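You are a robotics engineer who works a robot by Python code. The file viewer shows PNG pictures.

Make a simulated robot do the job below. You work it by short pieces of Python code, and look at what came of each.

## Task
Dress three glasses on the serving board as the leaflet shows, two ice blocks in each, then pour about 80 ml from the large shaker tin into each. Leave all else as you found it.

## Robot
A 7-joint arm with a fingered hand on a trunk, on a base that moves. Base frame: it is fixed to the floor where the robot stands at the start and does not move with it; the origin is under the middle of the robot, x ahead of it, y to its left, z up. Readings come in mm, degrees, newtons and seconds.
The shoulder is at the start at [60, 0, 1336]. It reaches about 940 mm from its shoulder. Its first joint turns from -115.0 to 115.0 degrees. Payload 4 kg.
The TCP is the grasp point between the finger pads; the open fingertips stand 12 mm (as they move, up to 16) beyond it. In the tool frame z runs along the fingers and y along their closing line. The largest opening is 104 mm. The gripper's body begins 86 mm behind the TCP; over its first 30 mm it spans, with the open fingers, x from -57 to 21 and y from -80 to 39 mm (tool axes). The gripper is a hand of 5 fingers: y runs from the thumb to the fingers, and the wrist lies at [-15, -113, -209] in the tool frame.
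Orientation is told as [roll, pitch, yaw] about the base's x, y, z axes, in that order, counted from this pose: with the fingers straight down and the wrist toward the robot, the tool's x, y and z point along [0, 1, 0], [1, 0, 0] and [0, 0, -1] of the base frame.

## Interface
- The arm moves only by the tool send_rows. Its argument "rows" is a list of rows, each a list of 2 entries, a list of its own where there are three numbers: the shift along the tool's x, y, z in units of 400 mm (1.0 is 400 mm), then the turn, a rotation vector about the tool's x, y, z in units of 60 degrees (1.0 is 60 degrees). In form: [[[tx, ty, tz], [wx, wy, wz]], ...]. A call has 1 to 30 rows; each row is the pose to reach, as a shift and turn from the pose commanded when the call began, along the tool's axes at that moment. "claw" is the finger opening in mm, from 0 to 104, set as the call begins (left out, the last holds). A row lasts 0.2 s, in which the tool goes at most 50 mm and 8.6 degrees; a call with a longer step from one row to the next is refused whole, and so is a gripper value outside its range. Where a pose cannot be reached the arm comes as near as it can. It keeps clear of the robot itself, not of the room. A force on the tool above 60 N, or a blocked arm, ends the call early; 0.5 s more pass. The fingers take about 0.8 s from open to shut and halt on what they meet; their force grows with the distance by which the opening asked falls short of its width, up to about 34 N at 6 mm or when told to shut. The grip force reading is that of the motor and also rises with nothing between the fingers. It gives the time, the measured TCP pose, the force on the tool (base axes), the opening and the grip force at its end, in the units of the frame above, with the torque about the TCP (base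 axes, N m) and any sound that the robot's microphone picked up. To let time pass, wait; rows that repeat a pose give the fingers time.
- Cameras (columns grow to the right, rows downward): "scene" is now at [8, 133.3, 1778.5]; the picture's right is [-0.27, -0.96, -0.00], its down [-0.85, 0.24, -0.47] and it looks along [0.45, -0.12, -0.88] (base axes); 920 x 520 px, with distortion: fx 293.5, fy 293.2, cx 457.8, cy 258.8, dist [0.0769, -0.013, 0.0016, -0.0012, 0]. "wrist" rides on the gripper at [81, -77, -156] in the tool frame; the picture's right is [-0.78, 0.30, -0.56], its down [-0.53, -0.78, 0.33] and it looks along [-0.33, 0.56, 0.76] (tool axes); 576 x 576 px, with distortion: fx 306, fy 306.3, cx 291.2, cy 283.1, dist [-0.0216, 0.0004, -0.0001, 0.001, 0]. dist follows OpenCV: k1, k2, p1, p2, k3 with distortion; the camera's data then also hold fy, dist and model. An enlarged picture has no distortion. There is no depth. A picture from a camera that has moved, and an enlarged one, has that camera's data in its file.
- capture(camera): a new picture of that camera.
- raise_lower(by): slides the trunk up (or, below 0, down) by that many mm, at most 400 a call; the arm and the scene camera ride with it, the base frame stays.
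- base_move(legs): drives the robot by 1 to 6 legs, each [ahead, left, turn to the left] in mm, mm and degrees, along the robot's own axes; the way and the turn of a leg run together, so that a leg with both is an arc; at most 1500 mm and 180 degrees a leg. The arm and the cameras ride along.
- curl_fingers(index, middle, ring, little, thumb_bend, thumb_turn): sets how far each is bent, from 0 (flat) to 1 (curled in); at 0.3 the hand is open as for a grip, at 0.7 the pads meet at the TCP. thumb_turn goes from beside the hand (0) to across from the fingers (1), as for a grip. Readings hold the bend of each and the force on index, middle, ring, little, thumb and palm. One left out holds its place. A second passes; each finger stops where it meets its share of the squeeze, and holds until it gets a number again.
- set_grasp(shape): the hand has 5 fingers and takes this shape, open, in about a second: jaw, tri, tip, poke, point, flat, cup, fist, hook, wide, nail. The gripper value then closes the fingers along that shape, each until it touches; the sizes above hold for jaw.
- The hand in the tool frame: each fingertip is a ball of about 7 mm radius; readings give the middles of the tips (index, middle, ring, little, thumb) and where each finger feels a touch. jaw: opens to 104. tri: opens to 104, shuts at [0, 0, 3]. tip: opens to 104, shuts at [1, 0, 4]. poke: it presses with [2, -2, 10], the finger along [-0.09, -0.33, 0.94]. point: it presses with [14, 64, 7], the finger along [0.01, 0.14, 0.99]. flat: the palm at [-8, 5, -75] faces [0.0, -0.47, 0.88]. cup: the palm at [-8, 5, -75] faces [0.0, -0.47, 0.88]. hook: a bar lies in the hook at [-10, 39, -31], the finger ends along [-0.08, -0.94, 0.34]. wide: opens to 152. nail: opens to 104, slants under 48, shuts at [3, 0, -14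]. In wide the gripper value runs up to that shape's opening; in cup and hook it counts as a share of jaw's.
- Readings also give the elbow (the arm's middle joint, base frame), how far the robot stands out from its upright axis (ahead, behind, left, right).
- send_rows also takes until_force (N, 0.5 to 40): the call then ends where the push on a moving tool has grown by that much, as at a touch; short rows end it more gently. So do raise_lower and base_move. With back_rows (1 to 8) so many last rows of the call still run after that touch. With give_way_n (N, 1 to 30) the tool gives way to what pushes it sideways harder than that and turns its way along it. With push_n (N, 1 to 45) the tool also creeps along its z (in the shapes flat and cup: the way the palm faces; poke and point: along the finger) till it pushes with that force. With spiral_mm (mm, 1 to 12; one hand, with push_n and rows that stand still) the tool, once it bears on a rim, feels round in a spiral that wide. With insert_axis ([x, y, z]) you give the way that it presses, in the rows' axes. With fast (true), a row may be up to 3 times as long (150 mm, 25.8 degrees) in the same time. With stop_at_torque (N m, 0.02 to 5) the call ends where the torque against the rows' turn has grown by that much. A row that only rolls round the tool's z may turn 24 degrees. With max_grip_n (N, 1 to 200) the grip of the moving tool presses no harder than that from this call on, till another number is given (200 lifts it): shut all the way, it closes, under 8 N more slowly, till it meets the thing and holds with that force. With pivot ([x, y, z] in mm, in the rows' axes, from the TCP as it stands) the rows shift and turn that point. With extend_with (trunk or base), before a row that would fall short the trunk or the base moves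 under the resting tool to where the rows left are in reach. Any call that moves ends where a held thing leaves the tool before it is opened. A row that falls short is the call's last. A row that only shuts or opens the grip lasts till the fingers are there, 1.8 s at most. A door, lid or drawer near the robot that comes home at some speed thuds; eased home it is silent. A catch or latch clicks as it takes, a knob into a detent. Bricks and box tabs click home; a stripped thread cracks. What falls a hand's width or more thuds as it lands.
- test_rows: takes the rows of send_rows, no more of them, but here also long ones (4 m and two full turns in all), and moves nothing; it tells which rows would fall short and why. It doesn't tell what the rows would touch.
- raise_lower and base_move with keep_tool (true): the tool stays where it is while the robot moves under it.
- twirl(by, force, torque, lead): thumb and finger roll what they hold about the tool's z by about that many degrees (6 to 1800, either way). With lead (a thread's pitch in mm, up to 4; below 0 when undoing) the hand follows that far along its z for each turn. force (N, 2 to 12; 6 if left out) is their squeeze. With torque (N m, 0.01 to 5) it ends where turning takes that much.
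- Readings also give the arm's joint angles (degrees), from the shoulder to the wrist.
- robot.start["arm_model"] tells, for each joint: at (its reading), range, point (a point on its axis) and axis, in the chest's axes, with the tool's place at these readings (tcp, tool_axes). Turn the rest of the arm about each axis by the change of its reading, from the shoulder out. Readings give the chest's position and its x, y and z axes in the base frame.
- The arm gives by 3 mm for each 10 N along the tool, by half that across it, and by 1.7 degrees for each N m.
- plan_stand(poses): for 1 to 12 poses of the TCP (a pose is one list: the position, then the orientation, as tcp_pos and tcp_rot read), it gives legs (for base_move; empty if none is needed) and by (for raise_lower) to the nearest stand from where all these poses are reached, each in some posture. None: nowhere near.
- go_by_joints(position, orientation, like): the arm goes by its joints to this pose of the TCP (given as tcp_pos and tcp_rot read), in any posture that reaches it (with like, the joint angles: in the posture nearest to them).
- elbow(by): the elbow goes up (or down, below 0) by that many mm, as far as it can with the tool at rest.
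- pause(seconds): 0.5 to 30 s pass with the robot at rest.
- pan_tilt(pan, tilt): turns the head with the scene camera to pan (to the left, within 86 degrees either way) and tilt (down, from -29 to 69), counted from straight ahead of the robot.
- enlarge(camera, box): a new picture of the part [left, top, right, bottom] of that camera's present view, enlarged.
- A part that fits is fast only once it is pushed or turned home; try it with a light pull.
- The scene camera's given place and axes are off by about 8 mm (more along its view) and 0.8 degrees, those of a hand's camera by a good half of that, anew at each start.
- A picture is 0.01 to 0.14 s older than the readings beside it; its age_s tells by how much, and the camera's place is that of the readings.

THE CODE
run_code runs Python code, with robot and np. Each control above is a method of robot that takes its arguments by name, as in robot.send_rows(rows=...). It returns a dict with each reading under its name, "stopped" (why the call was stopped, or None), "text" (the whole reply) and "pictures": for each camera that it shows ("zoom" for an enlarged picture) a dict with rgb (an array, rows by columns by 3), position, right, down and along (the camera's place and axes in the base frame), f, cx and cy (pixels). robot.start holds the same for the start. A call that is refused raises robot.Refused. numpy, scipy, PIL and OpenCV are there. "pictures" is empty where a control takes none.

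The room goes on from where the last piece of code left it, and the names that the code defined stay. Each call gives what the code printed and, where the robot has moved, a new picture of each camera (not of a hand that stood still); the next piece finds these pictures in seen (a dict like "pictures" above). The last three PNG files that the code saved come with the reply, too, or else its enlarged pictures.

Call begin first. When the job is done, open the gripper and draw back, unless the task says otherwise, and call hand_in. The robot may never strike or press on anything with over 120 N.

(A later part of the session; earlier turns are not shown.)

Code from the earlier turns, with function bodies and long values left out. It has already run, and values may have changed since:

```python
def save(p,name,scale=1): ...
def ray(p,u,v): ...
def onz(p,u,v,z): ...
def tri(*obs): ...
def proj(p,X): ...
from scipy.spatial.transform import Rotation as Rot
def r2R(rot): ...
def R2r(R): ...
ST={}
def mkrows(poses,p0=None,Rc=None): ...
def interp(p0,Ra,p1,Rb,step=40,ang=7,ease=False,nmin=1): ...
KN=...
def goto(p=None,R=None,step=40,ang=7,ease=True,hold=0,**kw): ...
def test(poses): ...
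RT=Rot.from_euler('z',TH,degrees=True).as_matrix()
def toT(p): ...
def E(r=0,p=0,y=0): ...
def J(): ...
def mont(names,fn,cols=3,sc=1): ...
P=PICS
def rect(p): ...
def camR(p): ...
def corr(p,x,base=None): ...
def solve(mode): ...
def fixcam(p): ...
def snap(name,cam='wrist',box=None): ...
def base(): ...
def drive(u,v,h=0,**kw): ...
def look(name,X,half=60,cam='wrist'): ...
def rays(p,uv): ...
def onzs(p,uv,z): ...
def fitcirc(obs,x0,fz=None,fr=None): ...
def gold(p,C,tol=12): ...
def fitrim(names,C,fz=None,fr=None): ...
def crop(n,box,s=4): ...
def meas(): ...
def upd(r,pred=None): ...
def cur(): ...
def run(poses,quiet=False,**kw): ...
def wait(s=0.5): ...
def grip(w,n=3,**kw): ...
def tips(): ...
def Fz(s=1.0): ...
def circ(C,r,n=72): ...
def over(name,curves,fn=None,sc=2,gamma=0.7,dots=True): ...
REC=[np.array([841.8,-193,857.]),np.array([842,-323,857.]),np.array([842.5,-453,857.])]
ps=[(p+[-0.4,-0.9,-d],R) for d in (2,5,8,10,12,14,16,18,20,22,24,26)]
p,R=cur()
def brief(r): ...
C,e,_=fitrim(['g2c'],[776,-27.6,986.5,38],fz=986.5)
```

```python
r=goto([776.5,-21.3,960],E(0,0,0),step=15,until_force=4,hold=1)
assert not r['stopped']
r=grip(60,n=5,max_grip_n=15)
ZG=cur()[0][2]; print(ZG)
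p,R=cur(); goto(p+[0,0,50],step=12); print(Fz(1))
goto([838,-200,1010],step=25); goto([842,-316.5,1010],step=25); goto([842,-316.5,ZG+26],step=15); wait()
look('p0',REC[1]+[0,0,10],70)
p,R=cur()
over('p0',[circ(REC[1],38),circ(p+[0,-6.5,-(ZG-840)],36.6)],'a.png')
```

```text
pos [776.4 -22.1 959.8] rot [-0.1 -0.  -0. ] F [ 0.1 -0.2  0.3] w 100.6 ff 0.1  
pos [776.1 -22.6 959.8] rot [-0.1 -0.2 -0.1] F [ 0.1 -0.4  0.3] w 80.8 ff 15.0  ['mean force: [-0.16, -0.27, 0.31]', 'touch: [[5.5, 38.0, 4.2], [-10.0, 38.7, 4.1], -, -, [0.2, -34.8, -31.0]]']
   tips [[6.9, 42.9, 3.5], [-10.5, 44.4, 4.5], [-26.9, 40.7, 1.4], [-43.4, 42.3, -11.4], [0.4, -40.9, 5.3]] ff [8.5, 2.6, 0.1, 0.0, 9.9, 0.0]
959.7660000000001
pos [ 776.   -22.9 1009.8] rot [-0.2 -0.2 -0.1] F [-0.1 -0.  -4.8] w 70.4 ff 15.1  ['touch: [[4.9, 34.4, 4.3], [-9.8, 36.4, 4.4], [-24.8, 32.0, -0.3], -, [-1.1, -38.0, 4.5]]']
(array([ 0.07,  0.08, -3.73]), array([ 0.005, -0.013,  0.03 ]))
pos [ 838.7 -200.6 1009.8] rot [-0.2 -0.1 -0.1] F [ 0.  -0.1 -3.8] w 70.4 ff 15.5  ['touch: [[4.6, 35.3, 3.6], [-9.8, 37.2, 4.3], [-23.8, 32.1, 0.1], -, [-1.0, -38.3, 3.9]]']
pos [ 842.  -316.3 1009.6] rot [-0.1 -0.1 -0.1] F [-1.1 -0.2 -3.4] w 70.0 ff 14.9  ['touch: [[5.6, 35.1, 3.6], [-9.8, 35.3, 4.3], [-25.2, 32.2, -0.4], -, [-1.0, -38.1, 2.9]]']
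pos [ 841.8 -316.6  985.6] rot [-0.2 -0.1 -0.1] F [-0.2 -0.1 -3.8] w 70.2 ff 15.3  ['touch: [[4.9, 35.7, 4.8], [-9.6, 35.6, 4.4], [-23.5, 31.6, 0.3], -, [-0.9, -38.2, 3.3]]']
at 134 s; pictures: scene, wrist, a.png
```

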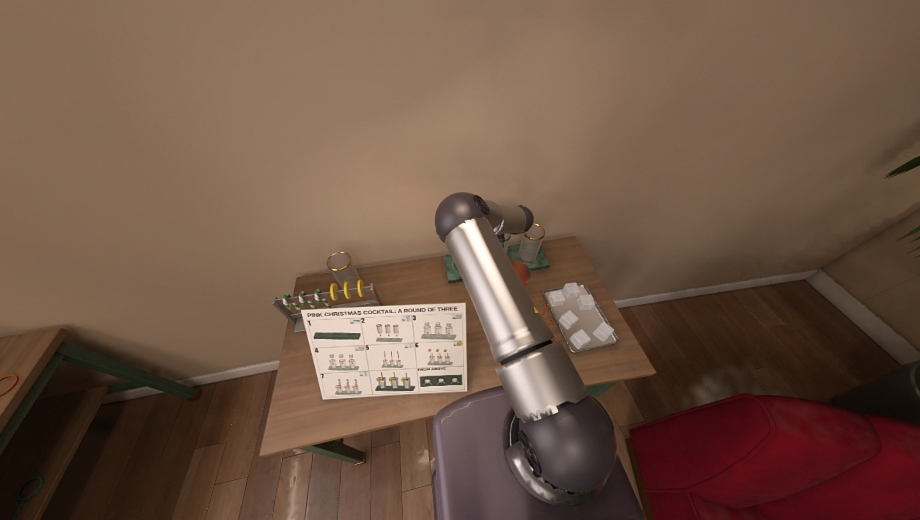

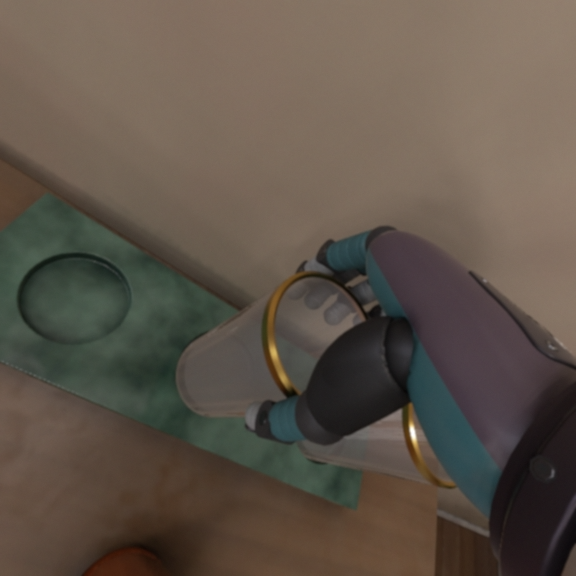

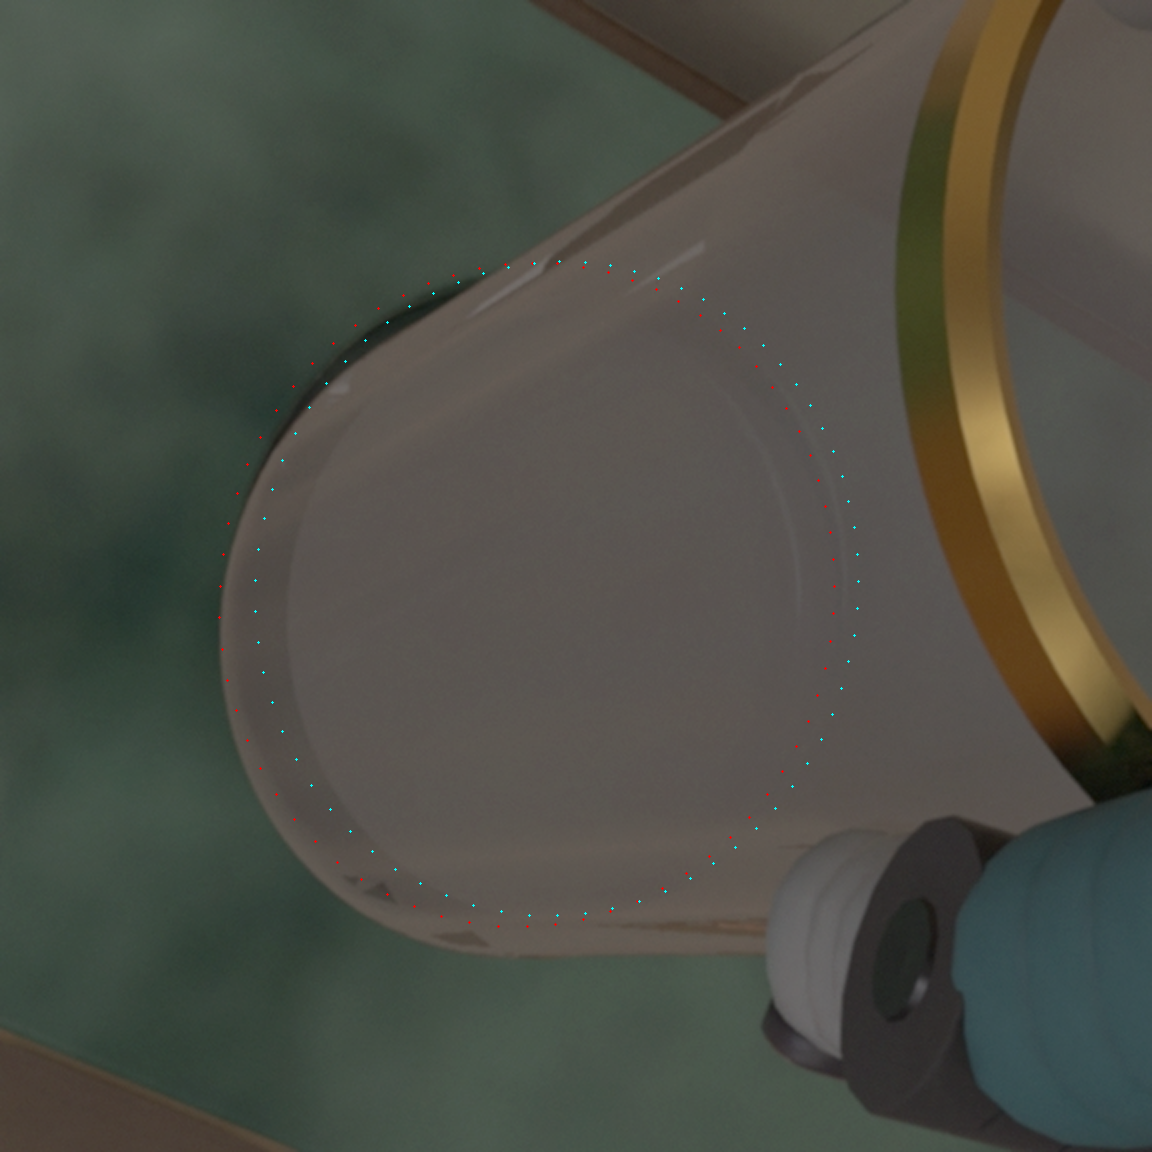

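```python
h=P['p0']
gb=np.array([(320,395),(268,460),(232,550),(220,640),(240,760),(290,848),(350,908),(430,945)])/2
rc=np.array([(450,285),(385,318),(320,375),(280,430)])/2
zb=cur()[0][2]-(ZG-840)
print('glass',fitcirc([(h,gb)],[842,-323,zb,35],fz=zb),fitcirc([(h,gb)],[842,-323,zb,35],fz=zb,fr=36.3))
print('recess',fitcirc([(h,rc)],[842,-323,857,37],fz=857,fr=38))
look('h1',cur()[0]+[0,-6,26],110); zr=zb+146.5
print('rim',fitrim(['h1'],[842,-323,zr,37.7],fz=zr,fr=37.7))
print('recess1',fitcirc([(snap('_f'),[(17,298),(72,252),(131,298),(75,343)])],[842,-193,857,38],fz=857))
```

```text
glass (array([ 835.8, -321.6,  865.7,   36. ]), 0.07) (array([ 836.1, -321.9,  865.7,   36.3]), 0.09)
recess (array([ 842.1, -324.7,  857. ,   38. ]), 0.02)
rim (array([ 843.7, -325. , 1012.2,   37.7]), 1.4, 1)
recess1 (array([ 842.3, -192.4,  857. ,   37.8]), 0.03)
at 134 s; pictures: 192_zoom.png
```

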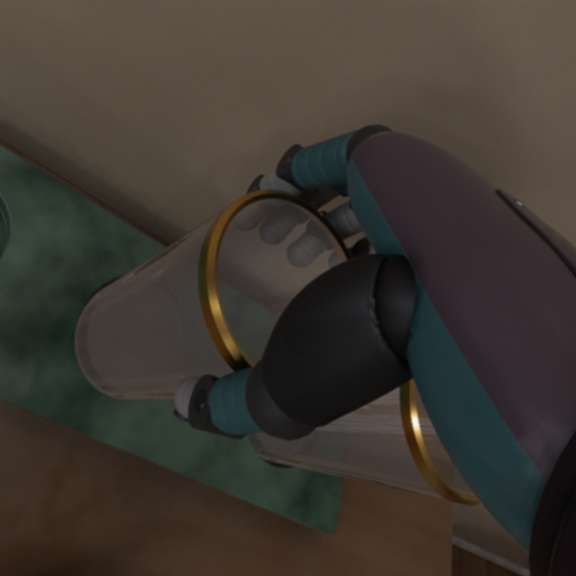

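```python
p,R=cur(); Rn=Rot.from_euler('xy',[-0.9,-2.0],degrees=True).as_matrix()@R
goto(p+[1.8,-0.2,-2],Rn,hold=1); wait()
look('p0',REC[1]+[0,0,10],70); zb=cur()[0][2]-(ZG-840)
over('p0',[circ([842.1,-323.8,857],38),circ([842.1,-323.8,zb],36.3)],'a.png')
```

```text
pos [ 843.6 -316.7  983.3] rot [-1.1 -2.1 -0.1] F [-0.4  0.6 -3.6] w 70.1 ff 15.3  ['touch: [[5.1, 33.6, 4.0], [-10.1, 35.8, 3.9], [-24.6, 31.7, -0.5], -, [-0.9, -39.8, 3.0]]']
at 135 s; pictures: scene, wrist, a.png
```

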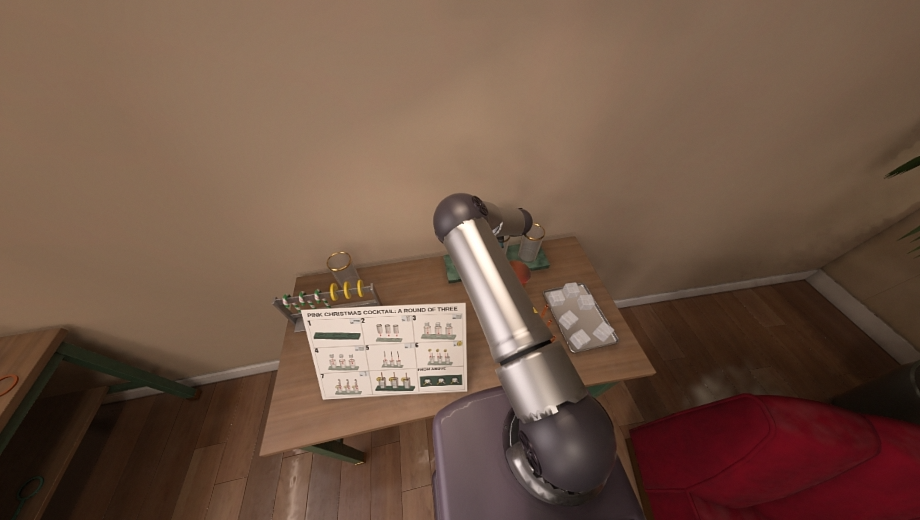

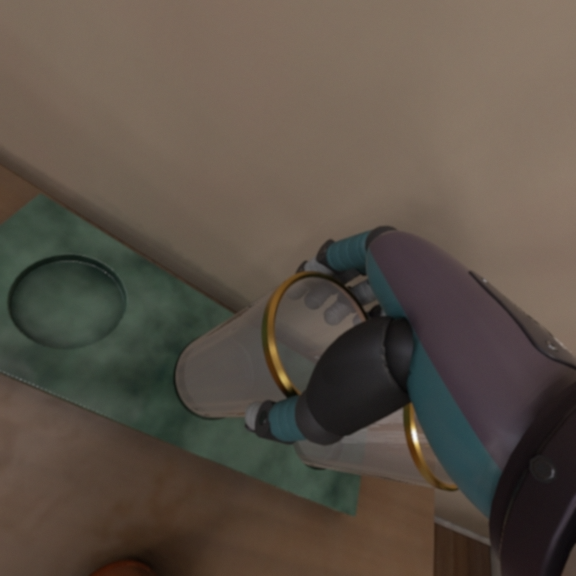

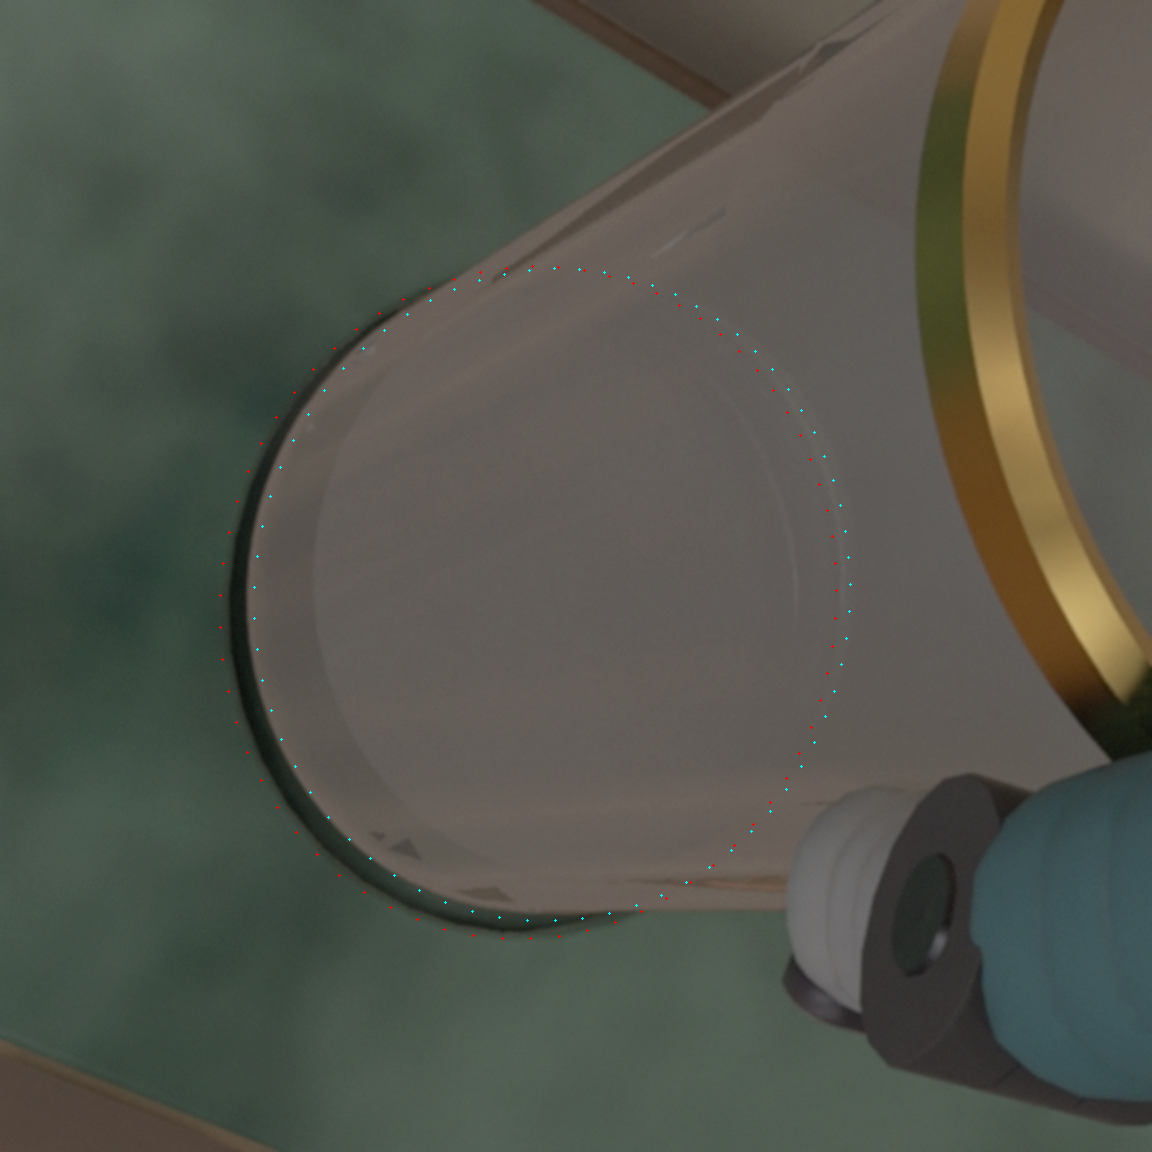

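```python
h=P['p0']
gb=np.array([(360,345),(300,415),(262,495),(247,590),(262,700),(310,795),(375,865),(450,902)])/2
rc=np.array([(370,324),(300,395),(250,490),(229,600),(245,715),(300,822),(400,902),(510,931),(600,922)])/2
a=fitcirc([(h,gb)],[842,-323,zb,35],fz=zb,fr=36.3);b=fitcirc([(h,rc)],[842,-323,857,37],fz=857,fr=37.8);print(a,b)
d=(b[0]-a[0])[:2]
p,R=cur()
ps=[(p+[d[0],d[1],-k],R) for k in (1,3,5,7,9,11,13,15,17,19,21)]
r=run(ps,until_force=3); print(Fz(1), cur()[0], 'base z',cur()[0][2]-(ZG-840))
```

```text
(array([ 842.1, -323.2,  863.5,   36.3]), 0.12) (array([ 842.7, -324.5,  857. ,   37.8]), 0.07)
pos [ 844.5 -318.2  968.4] rot [-1.2 -1.9 -0. ] F [ 1.1  0.6 -1.5] w 69.5 ff 14.7 STOP stopped in row 11: the force on the tool changed by as much as was asked; the commanded pose now lies on the r ['touch: [[4.8, 33.7, 4.2], [-10.5, 36.8, 2.8], [-24.0, 30.9, -0.1], -, [-1.6, -39.2, 3.0]]']
(array([-0.02,  0.08, -2.99]), array([ 0.018, -0.008, -0.02 ])) [ 844.64509101 -317.97169664  968.445     ] base z 848.6789999999999
at 139 s; pictures: scene, wrist
```

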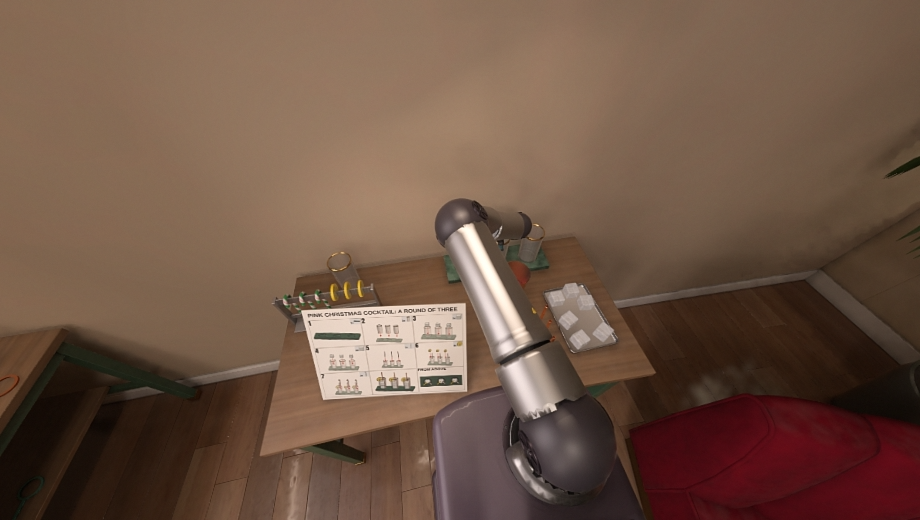

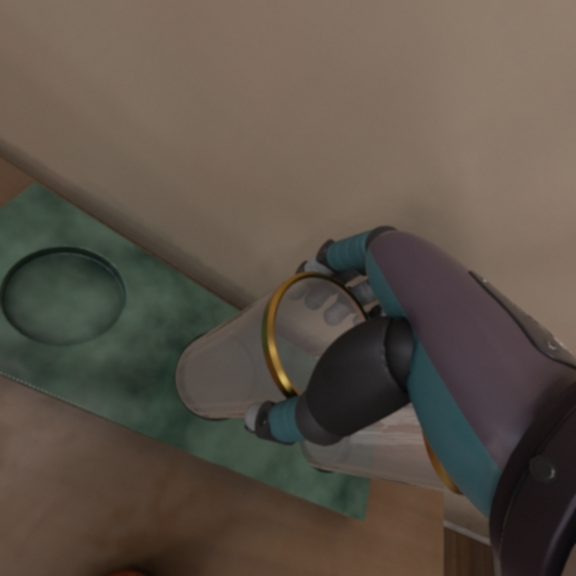

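```python
p,R=cur(); run([(p+[0,0,-1.2],R)]*2)
grip(100,n=4)
p,R=cur(); goto(p+[0,0,75],E(0,0,0),step=20); wait()
look('q0',REC[1]+[0,0,80],110)
C,e,_=fitrim(['q0'],[842.5,-323.5,995.5,37.7],fz=995.5);print(C,e); G2=C[:3]
goto([780,-200,1180],E(0,0,0),claw=104)
drive(145,-50); 
goto([740,120,1160],E(0,0,0)); J(); wait(); snap('k0f'); look('k0',[740,200,980],130)
goto([760,260,1150],E(0,0,20)); J(); wait(); snap('k1f'); look('k1',[740,270,980],170)
mont(['k0f','k0','k1f','k1'],'a.png',2)
```

```text
pos [ 845.1 -317.2  967.9] rot [-1.  -1.9 -0.1] F [-0.1 -0.5 -2.1] w 69.5 ff 15.1  ['touch: [[4.9, 34.2, 4.3], [-10.2, 35.9, 2.9], [-24.2, 31.8, 0.5], -, [-0.7, -39.1, 2.8]]']
pos [ 845.6 -317.3  967.6] rot [-1.1 -1.9 -0.1] F [-1.3  1.  -0.1] w 97.9 ff 0.0  ['mean force: [-0.92, -0.09, 0.52]', 'touch: [-, -, -, -, [1.8, -37.6, -33.8]]']
   tips [[5.9, 57.0, 2.8], [-11.2, 57.2, 4.6], [-27.5, 57.0, 0.0], [-43.4, 56.1, -16.9], [-0.6, -56.8, 2.8]] ff [0.0, 0.0, 0.0, 0.0, 1.3, 0.0]
pos [ 845.3 -317.9 1042.3] rot [-0.1 -0.1  0.1] F [-0.3  0.6  0.2] w 95.4 ff 0.1  
[ 845.1 -323.9  995.5   37.9] 1.17
pos [ 779.6 -199.7 1181.1] rot [ 0.1 -0.1  0. ] F [-0.5 -0.9  0.8] w 95.1 ff 0.1  
pos [ 778.1  -44.6 1181.7] rot [0.  0.1 0.2] F [-0.9  0.6 -0.3] w 95.1 ff 0.1  
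base (array([144.5, -52.1]), -0.2)
pos [ 739.9  119.3 1160.1] rot [-0.  0.  0.] F [-0.6  0.5 -0.2] w 95.1 ff 0.0  
joints [-62.1, 53.2, -60.4, 100.1, -101.9, -27.1, 142.7] elbow [ 337.  194. 1545.] trunk [-914.0, 76.0]
pos [ 758.9  259.7 1149.4] rot [-0.  -0.1 20. ] F [ 0.4 -0.4  0.4] w 95.0 ff 0.1  
joints [-63.1, 59.0, -54.6, 84.5, -102.6, -31.0, 139.4] elbow [ 338.  215. 1514.] trunk [-914.0, 76.0]
at 153 s; pictures: scene, wrist, a.png
```

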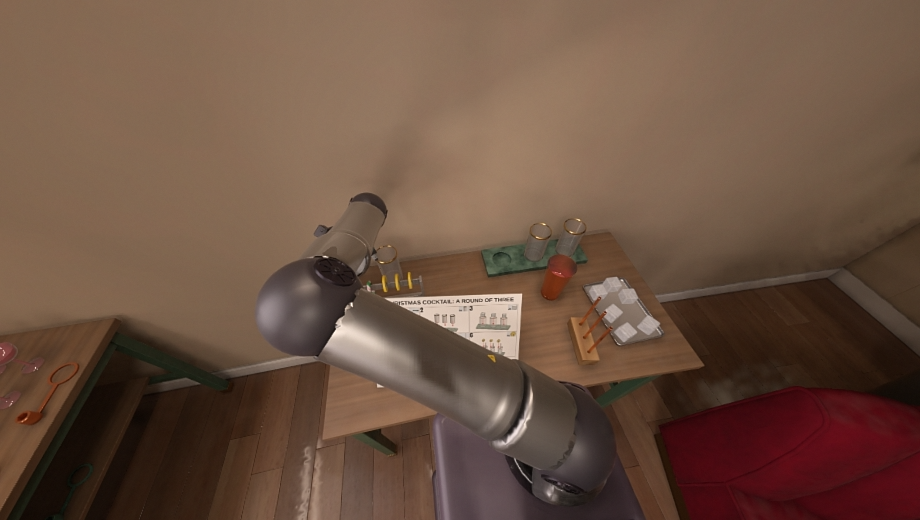

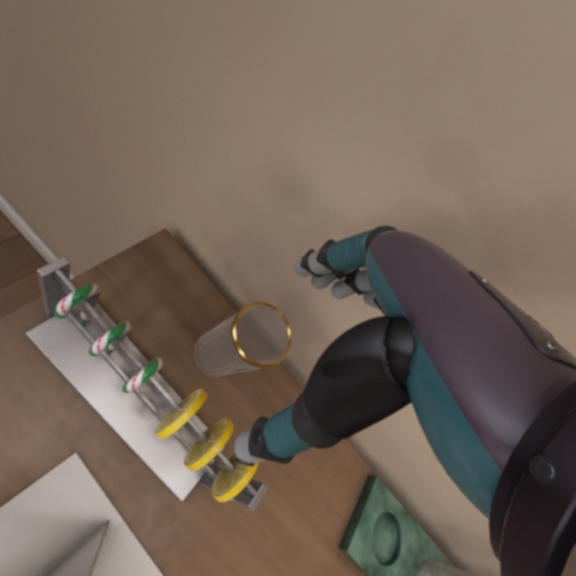

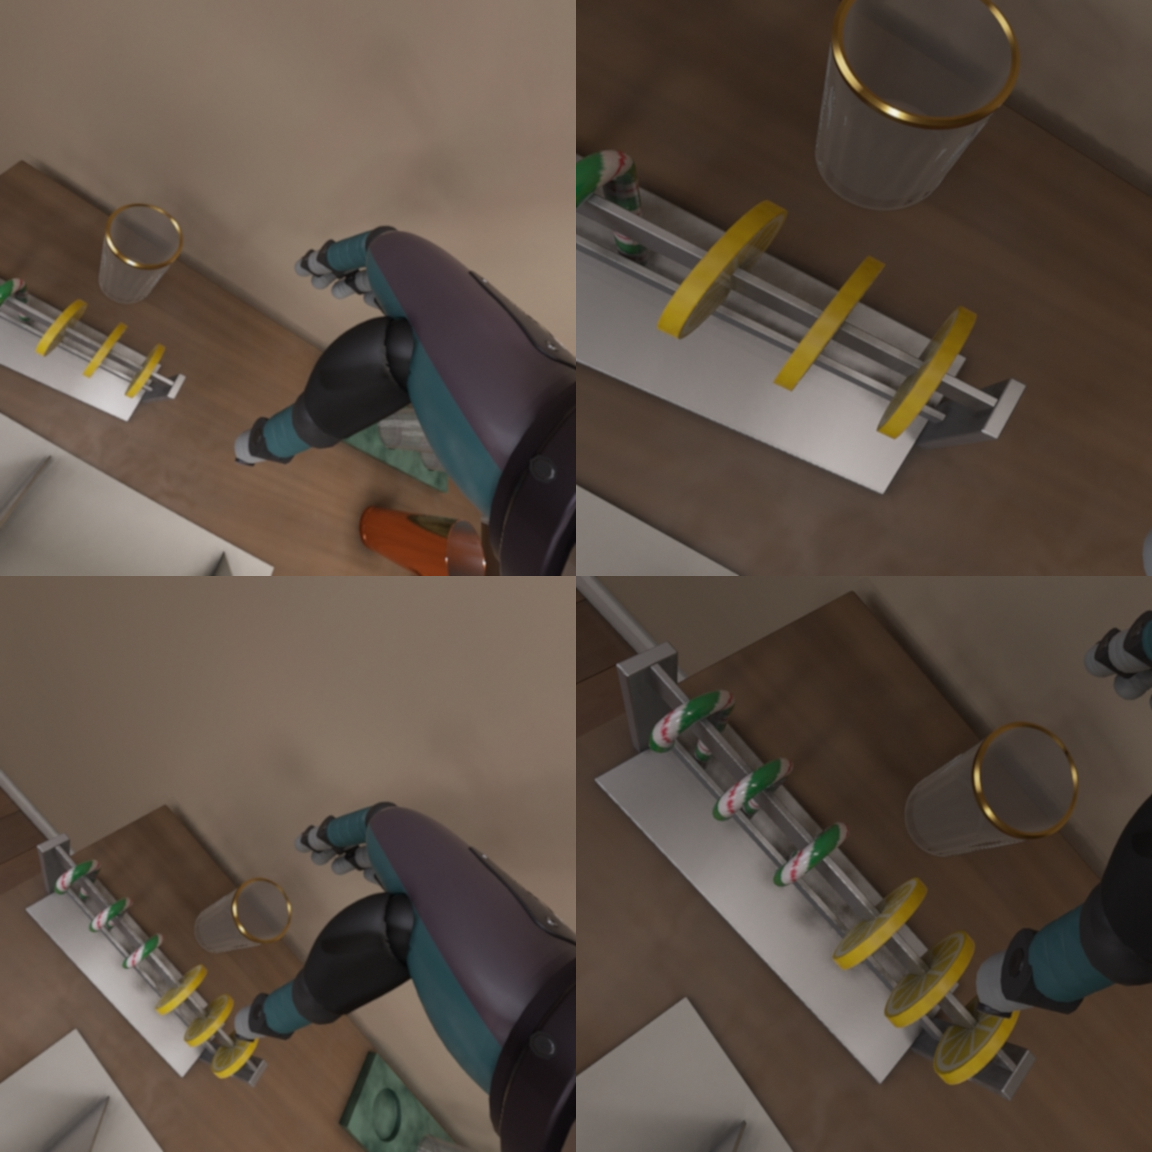

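```python
print(ST['fingertips'],ST['bend'])
r=upd(robot.set_grasp(shape='jaw')); print(r['gripper_width'],r['fingertips'])
k0,k1=P['k0'],P['k1']
print('post R corners',tri((k0,1024-576,386),(k1,1033-576,1058-576)),tri((k0,995-576,437),(k1,1010-576,1100-576)))
print('lemon1 far',tri((k0,777-576,205),(k1,921-576,884-576)),'near',tri((k0,668-576,332),(k1,840-576,964-576)))
print('base corner',tri((k0,884-576,492),(k1,880-576,1082-576)))
print('g1',fitrim(['k0','k1'],[842.8,239,986.5,37.7]))
goto([842.8,246,1100],E(0,0,0)); goto([842.8,246,1030],E(0,0,0)); J(); wait()
look('g1c',[842.8,239,970],100)
C,e,_=fitrim(['g1c'],[842.8,239,986.5,38],fz=986.5); print(C,e)
```

```text
[[6.2, 59.0, 2.6], [-11.1, 58.8, 3.8], [-26.4, 58.9, 0.5], [-43.2, 55.8, -17.4], [-0.4, -59.5, 1.3]] [0.3, 0.3, 0.3, 0.32, 0.35, 0.97]
95.0 [[6.2, 59.0, 2.6], [-11.1, 58.8, 3.8], [-26.4, 58.9, 0.5], [-43.2, 55.8, -17.4], [-0.4, -59.5, 1.3]]
post R corners (array([729.4, 127.5, 989.8]), [0.0, 0.0]) (array([706.6, 129.5, 995.5]), [0.0, 0.0])
lemon1 far (array([746.1, 242.8, 995.7]), [0.5, 0.5]) near (array([694.6, 243.8, 990.7]), [0.1, 0.1])
base corner (array([680.2, 135.9, 846.4]), [0.4, 0.4])
g1 (array([842.7, 237.7, 989. ,  37.2]), 1.27, 2)
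pos [ 838.9  246.6 1104.2] rot [-0.1  0.3  1.2] F [0.2 0.2 0. ] w 95.0 ff 0.1  ['out of reach, approached as far as the arm can: row 5 (row 5: joint 7 at its end (1 is at the shoulder); short by 7.0 mm and 1.0 degrees)']
pos [ 838.2  247.9 1088.4] rot [-0.1  0.3  1.2] F [-0.1 -0.6  0.1] w 95.0 ff 0.0  ['out of reach, approached as far as the arm can: row 1 (row 1: joint 7 at its end (1 is at the shoulder); short by 4.0 mm and 0.0 degrees)']
joints [-60.6, 89.5, -81.6, 64.7, -89.7, -46.0, 172.7] elbow [ 380.  253. 1347.] trunk [-914.0, 76.0]
[844.  237.8 986.5  37.5] 1.15
at 160 s; pictures: scene, wrist, 226_zoom.png
```

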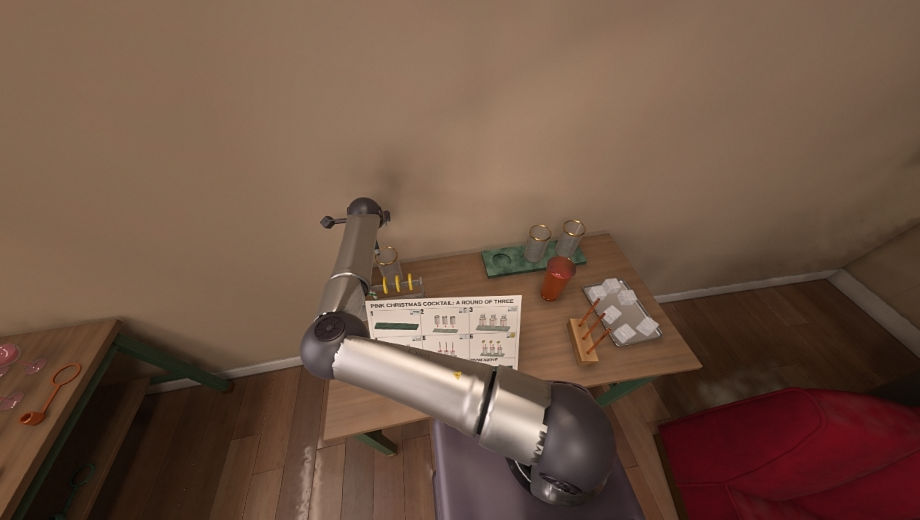

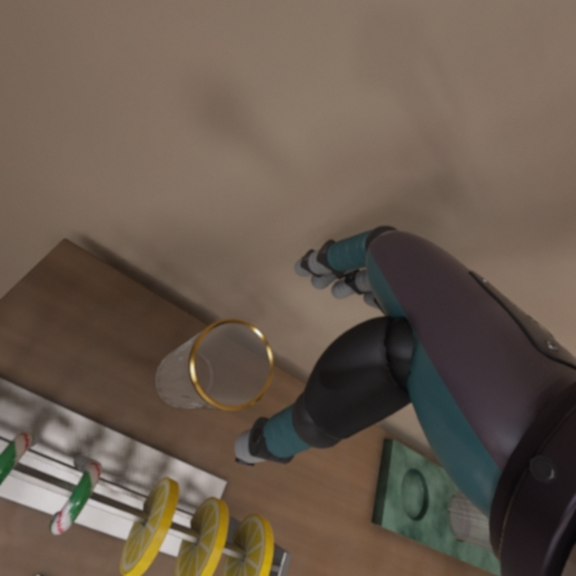

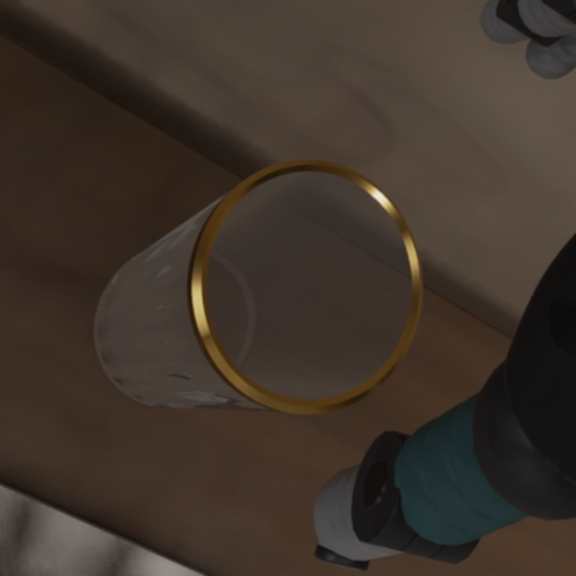

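```python
class Short(Exception): pass
def run(poses,quiet=False,**kw):
    r=None
    for i in range(0,len(poses),30):
        ch=poses[i:i+30]
        r=robot.send_rows(rows=mkrows(ch),**kw)
        short='out of reach' in r['text']
        upd(r,(np.array(ch[-1][0],float),ch[-1][1]) if not (r['stopped'] or short) else (np.zeros(3),np.eye(3)))
        if short: brief(r); J(); raise Short()
        if r['stopped']: break
    if not quiet or r['stopped']: brief(r)
    return r
goto([820,246,1120],E(0,0,15)); J()
r=upd(robot.elbow(by=150)); brief(r); J()
grip(0,n=5,max_grip_n=15); r=grip(104,n=6); print(r['bend'])
```

```text
pos [ 820.8  246.2 1119.6] rot [ 0.  -0.1 15.1] F [-0.6 -0.3  0.2] w 95.0 ff 0.0  
joints [-61.5, 82.7, -77.6, 72.1, -81.0, -47.5, 146.5] elbow [ 373.  253. 1386.] trunk [-922.0, 68.0]
pos [ 821.   246.1 1119.5] rot [ 0.  -0.1 15.2] F [1.3 0.6 0.3] w 95.0 ff 0.1  
joints [-44.3, 59.4, -31.4, 72.1, -134.6, -20.4, 161.8] elbow [ 418.  157. 1521.] trunk [-922.0, 68.0]
pos [ 820.6  245.6 1120.3] rot [ 0.  -0.1 15.2] F [-0.3  0.9 -0.1] w 0.0 ff 15.4  ['mean force: [0.04, 0.01, 0.05]']
   tips [[5.0, 4.7, 5.4], [-10.9, 3.8, 2.1], [-26.9, 3.2, 0.1], [-42.9, 6.5, -11.7], [-1.3, -2.4, 1.7]] ff [0.0, 0.0, 0.0, 0.1, 0.0, 0.0]
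pos [ 820.4  245.3 1120.7] rot [ 0.  -0.2 15.3] F [0.  0.  0.4] w 94.8 ff 0.1  ['mean force: [0.06, -0.03, 0.02]']
   tips [[6.0, 58.4, 3.4], [-11.6, 58.8, 4.0], [-26.9, 59.9, 0.9], [-43.4, 56.3, -19.4], [0.2, -58.9, 1.6]] ff [0.0, 0.0, 0.1, 0.1, 0.1, 0.0]
[0.31, 0.3, 0.3, 0.31, 0.35, 0.97]
at 176 s; pictures: scene, wrist
```

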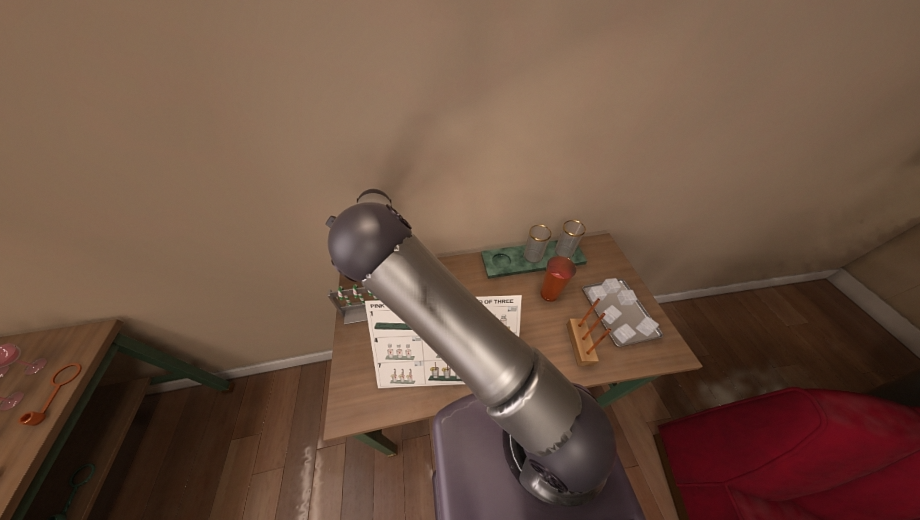

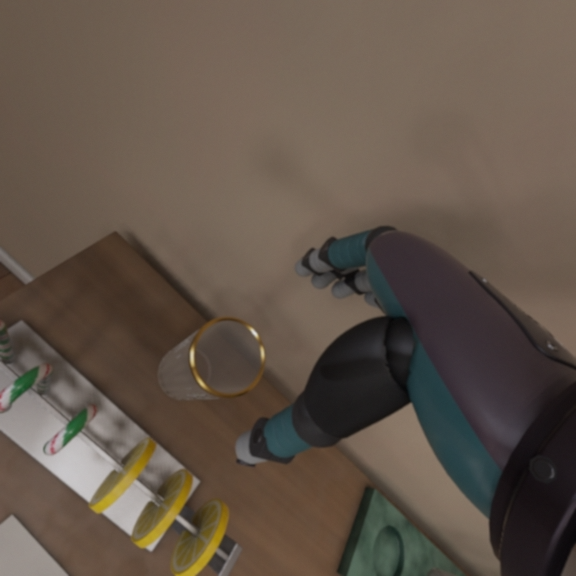

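```python
goto([770,230,1140],E(0,0,20))
r=upd(robot.set_grasp(shape='wide')); print(r['gripper_width'],r['bend'],r['fingertips'])
r=upd(robot.set_grasp(shape='jaw')); print(r['gripper_width'],r['bend'],r['fingertips'])
r=wait(1); print(r['gripper_width'],r['bend'])
```

```text
pos [ 770.7  229.4 1139.6] rot [-0.  -0.1 19.9] F [0.4 0.1 1. ] w 94.8 ff 0.0  
149.5 [0.14, 0.16, 0.16, 0.07, 0.0, 1.0] [[6.1, 82.6, -12.9], [-10.8, 82.5, -12.3], [-27.9, 79.4, -12.8], [-43.6, 73.5, -32.0], [0.4, -83.4, -13.9]]
98.0 [0.31, 0.29, 0.28, 0.25, 0.34, 0.98] [[6.4, 55.8, 3.3], [-10.6, 60.9, 2.2], [-27.1, 62.9, -1.2], [-45.2, 60.8, -22.2], [1.6, -60.3, 1.4]]
95.3 [0.31, 0.3, 0.3, 0.31, 0.36, 0.97]
at 182 s; pictures: scene, wrist
```

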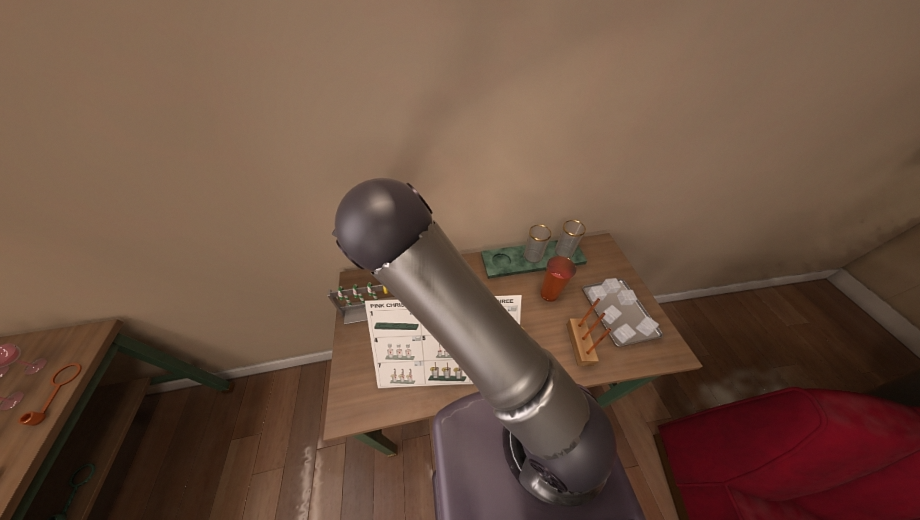

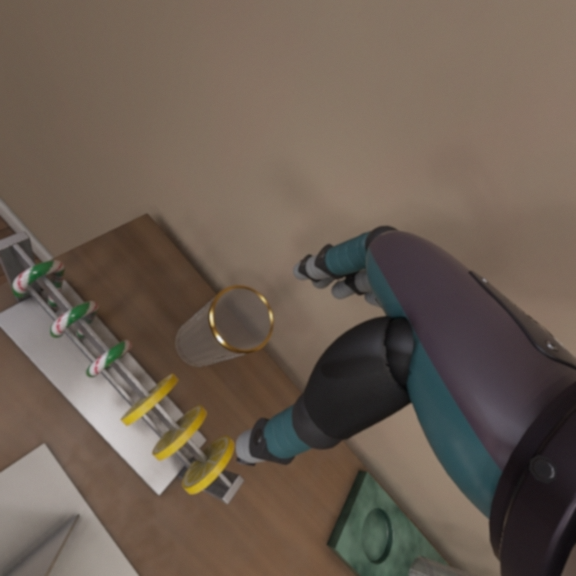

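```python
Rg=E(0,0,20); Pg=np.array([843.6,237.8,0])+6.5*Rg[:,0]
goto([Pg[0],Pg[1],1090],Rg); J(); goto([Pg[0],Pg[1],1025],Rg); J(); wait()
look('g1c',[842.8,239,970],100)
C,e,_=fitrim(['g1c'],[842.8,239,986.5,38],fz=986.5); print(C,e)
Pg=np.array([C[0]-0.5,C[1],0])+6.5*Rg[:,0]
r=goto([Pg[0],Pg[1],963],Rg,step=15,until_force=4,hold=1); J()
assert not r['stopped']
r=grip(60,n=5,max_grip_n=15)
ZG=cur()[0][2]; print(ZG)
```

```text
pos [ 841.7  244.1 1090. ] rot [ 0.1 -0.  20. ] F [0.4 0.5 0.1] w 95.2 ff 0.1  
joints [-40.0, 64.5, -29.2, 66.5, -126.7, -21.6, 150.1] elbow [ 445.  149. 1492.] trunk [-922.0, 68.0]
pos [ 841.6  245.  1025.2] rot [ 0.1 -0.1 20. ] F [-0.3 -0.1  0.3] w 95.2 ff 0.0  
joints [-37.3, 70.7, -24.0, 64.0, -124.6, -15.7, 146.5] elbow [ 470.  146. 1458.] trunk [-922.0, 68.0]
[844.9 236.1 986.5  37.6] 1.24
pos [842.3 242.1 963. ] rot [-0.1  0.1 20.1] F [0.2 0.6 0.7] w 95.2 ff 0.1  ['touch: [[6.5, 38.2, -27.7], -, -, -, -]']
joints [-34.1, 78.1, -19.3, 59.2, -124.5, -11.4, 143.7] elbow [ 488.  138. 1412.] trunk [-922.0, 68.0]
pos [841.9 241.4 963.4] rot [-0.1  0.3 20.2] F [-0.2  0.6  2.3] w 78.3 ff 14.8  ['mean force: [0.19, 0.66, 1.38]', 'touch: [[6.8, 37.9, -28.5], [-10.9, 38.8, 4.3], -, -, [-2.3, -36.6, 2.9]]']
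   tips [[5.4, 51.9, 5.3], [-11.2, 43.7, 4.3], [-27.4, 46.2, 0.7], [-42.4, 46.1, -14.6], [0.4, -42.5, 3.2]] ff [12.3, 2.6, 0.0, 0.0, 14.0, 0.0]
963.45
at 192 s; pictures: scene, wrist, 242_zoom.png
```

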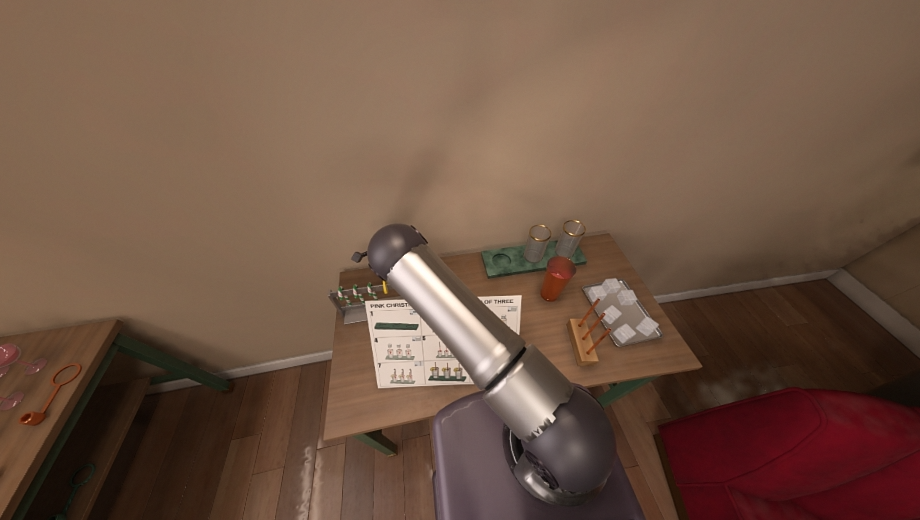

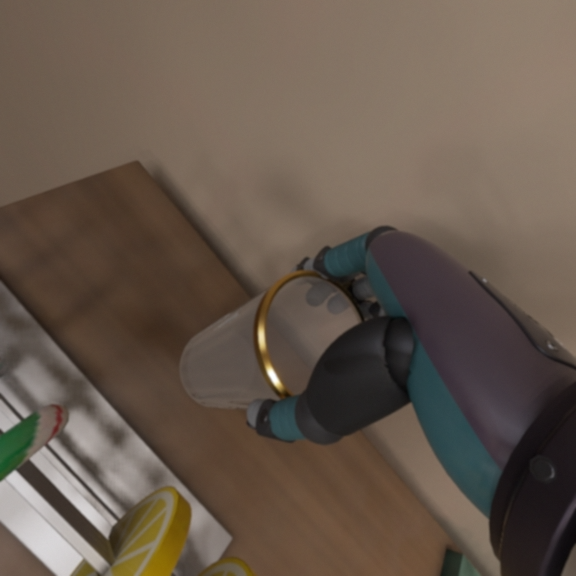

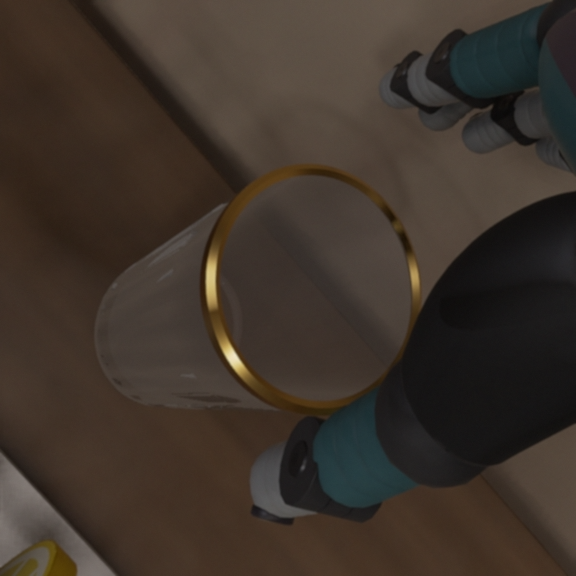

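```python
grip(104,n=4)
p,R=cur(); goto(p+[0,0,7]+1.0*R[:,1],hold=1)
r=grip(60,n=5,max_grip_n=15); ZG=cur()[0][2]
look('h0',[843,237,920],110); print(fitrim(['h0'],[843,237,986.5,37.7],fz=986.5,fr=37.7))
```

```text
pos [841.5 241.7 963.1] rot [-0.2  0.2 20.3] F [-0.2  0.1 -0.7] w 96.7 ff 0.1  ['mean force: [0.35, 0.48, 0.66]']
   tips [[6.2, 58.8, 1.3], [-10.8, 59.2, 4.5], [-27.8, 60.0, 0.9], [-41.9, 54.3, -17.9], [1.0, -59.0, 1.5]] ff [0.1, 0.0, 0.0, 0.0, 0.0, 0.1]
pos [841.6 242.2 969.5] rot [-0.2  0.2 20.3] F [-0.3 -0.3 -0.8] w 96.7 ff 0.1  
pos [841.1 242.2 969.3] rot [-0.2  0.3 20.3] F [-1.  -0.8  0.3] w 73.4 ff 15.1  ['mean force: [-0.54, -0.49, 0.08]', 'touch: [[5.8, 38.0, 4.2], [-10.6, 39.8, 4.5], -, -, [-2.1, -36.1, 3.0]]']
   tips [[6.1, 43.1, 4.9], [-11.2, 43.4, 3.8], [-28.2, 40.3, -0.1], [-43.1, 41.6, -13.7], [-0.1, -41.4, 2.8]] ff [7.6, 2.7, 0.0, 0.0, 11.3, 0.0]
(array([846.9, 239. , 986.5,  37.7]), 1.3, 1)
at 197 s; pictures: scene, wrist, 250_zoom.png
```

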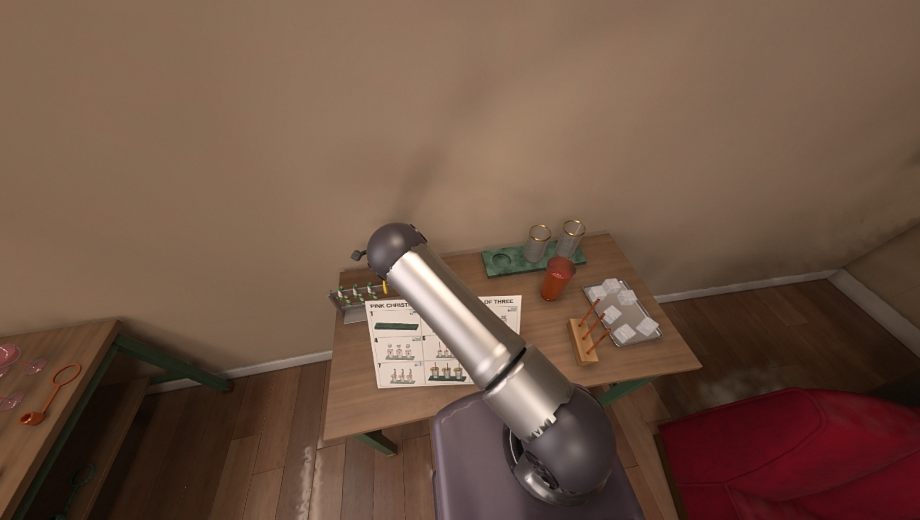

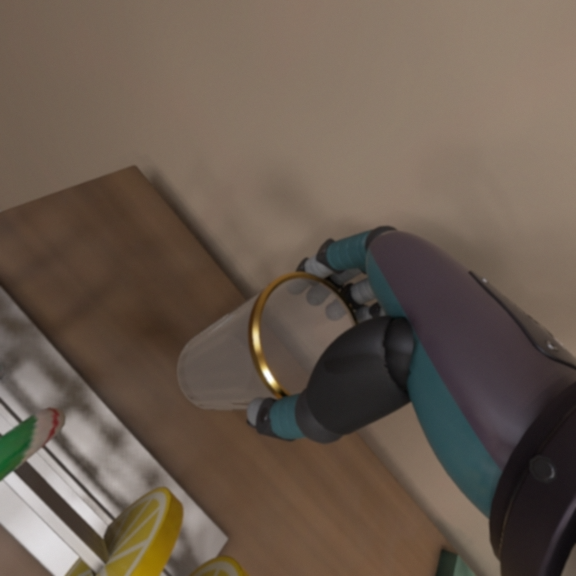

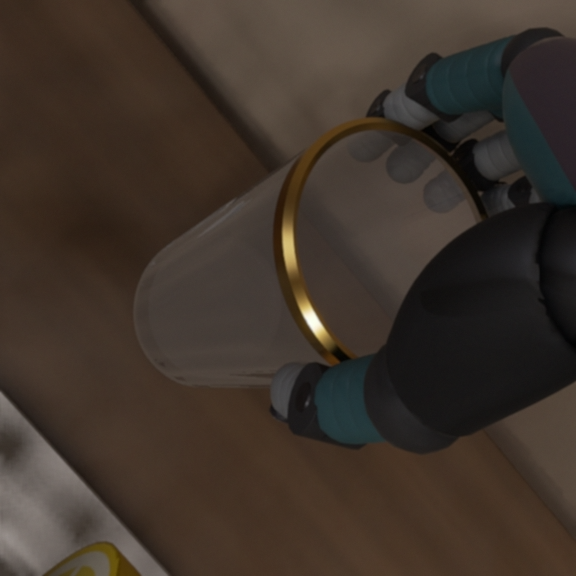

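```python
p,R=cur(); goto(p+[0,0,55],step=12); print(Fz(1))
Rg=E(0,0,0)
goto([838,20,ZG+55],E(0,0,10),step=25); goto([841,-188,ZG+55],Rg,step=25); goto([841,-188,ZG+25],Rg,step=15); wait(); J()
look('p0',REC[0]+[0,0,10],70); zb=cur()[0][2]-(ZG-840)
over('p0',[circ([842,-193,857],38),circ([842,-193,zb],36.3)],'a.png')
look('h1',cur()[0]+[0,-6,0],110); zr=zb+146.5
print('rim',fitrim(['h1'],[842,-193,zr,37.7],fz=zr,fr=37.7))
```

```text
pos [ 841.5  241.6 1024.5] rot [-0.2  0.2 20.3] F [ 0.  -0.2 -3.6] w 73.4 ff 14.8  ['touch: [[6.2, 38.7, 3.9], [-10.5, 39.3, 4.2], -, -, [-2.5, -35.9, 2.9]]']
(array([-0.07, -0.11, -3.64]), array([-0.031, -0.019,  0.01 ]))
pos [ 838.3   19.9 1024.4] rot [-0.1 -0.1 10. ] F [-0.1  0.6 -3.1] w 73.1 ff 15.4  ['touch: [[4.6, 37.9, 4.1], [-10.4, 38.9, 4.3], -, -, [-0.8, -36.6, 2.5]]']
pos [ 840.9 -187.8 1023.7] rot [0.1 0.  0. ] F [-0.5 -0.6 -3.8] w 73.0 ff 14.6  ['touch: [[5.4, 38.3, 4.3], [-10.0, 39.0, 4.4], -, -, [-1.0, -36.6, 2.9]]']
pos [ 840.8 -187.9  993.9] rot [0. 0. 0.] F [-0.3  1.  -3.7] w 73.0 ff 15.3  ['touch: [[5.0, 38.1, 3.8], [-9.8, 39.6, 4.5], -, -, [-0.9, -35.7, 2.8]]']
joints [22.0, 67.4, 9.6, 74.4, -131.2, -5.3, 111.2] elbow [ 504. -174. 1474.] trunk [-922.0, 68.0]
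rim (array([ 843.4, -193.7, 1011. ,   37.7]), 1.17, 1)
at 208 s; pictures: scene, wrist, a.png
```

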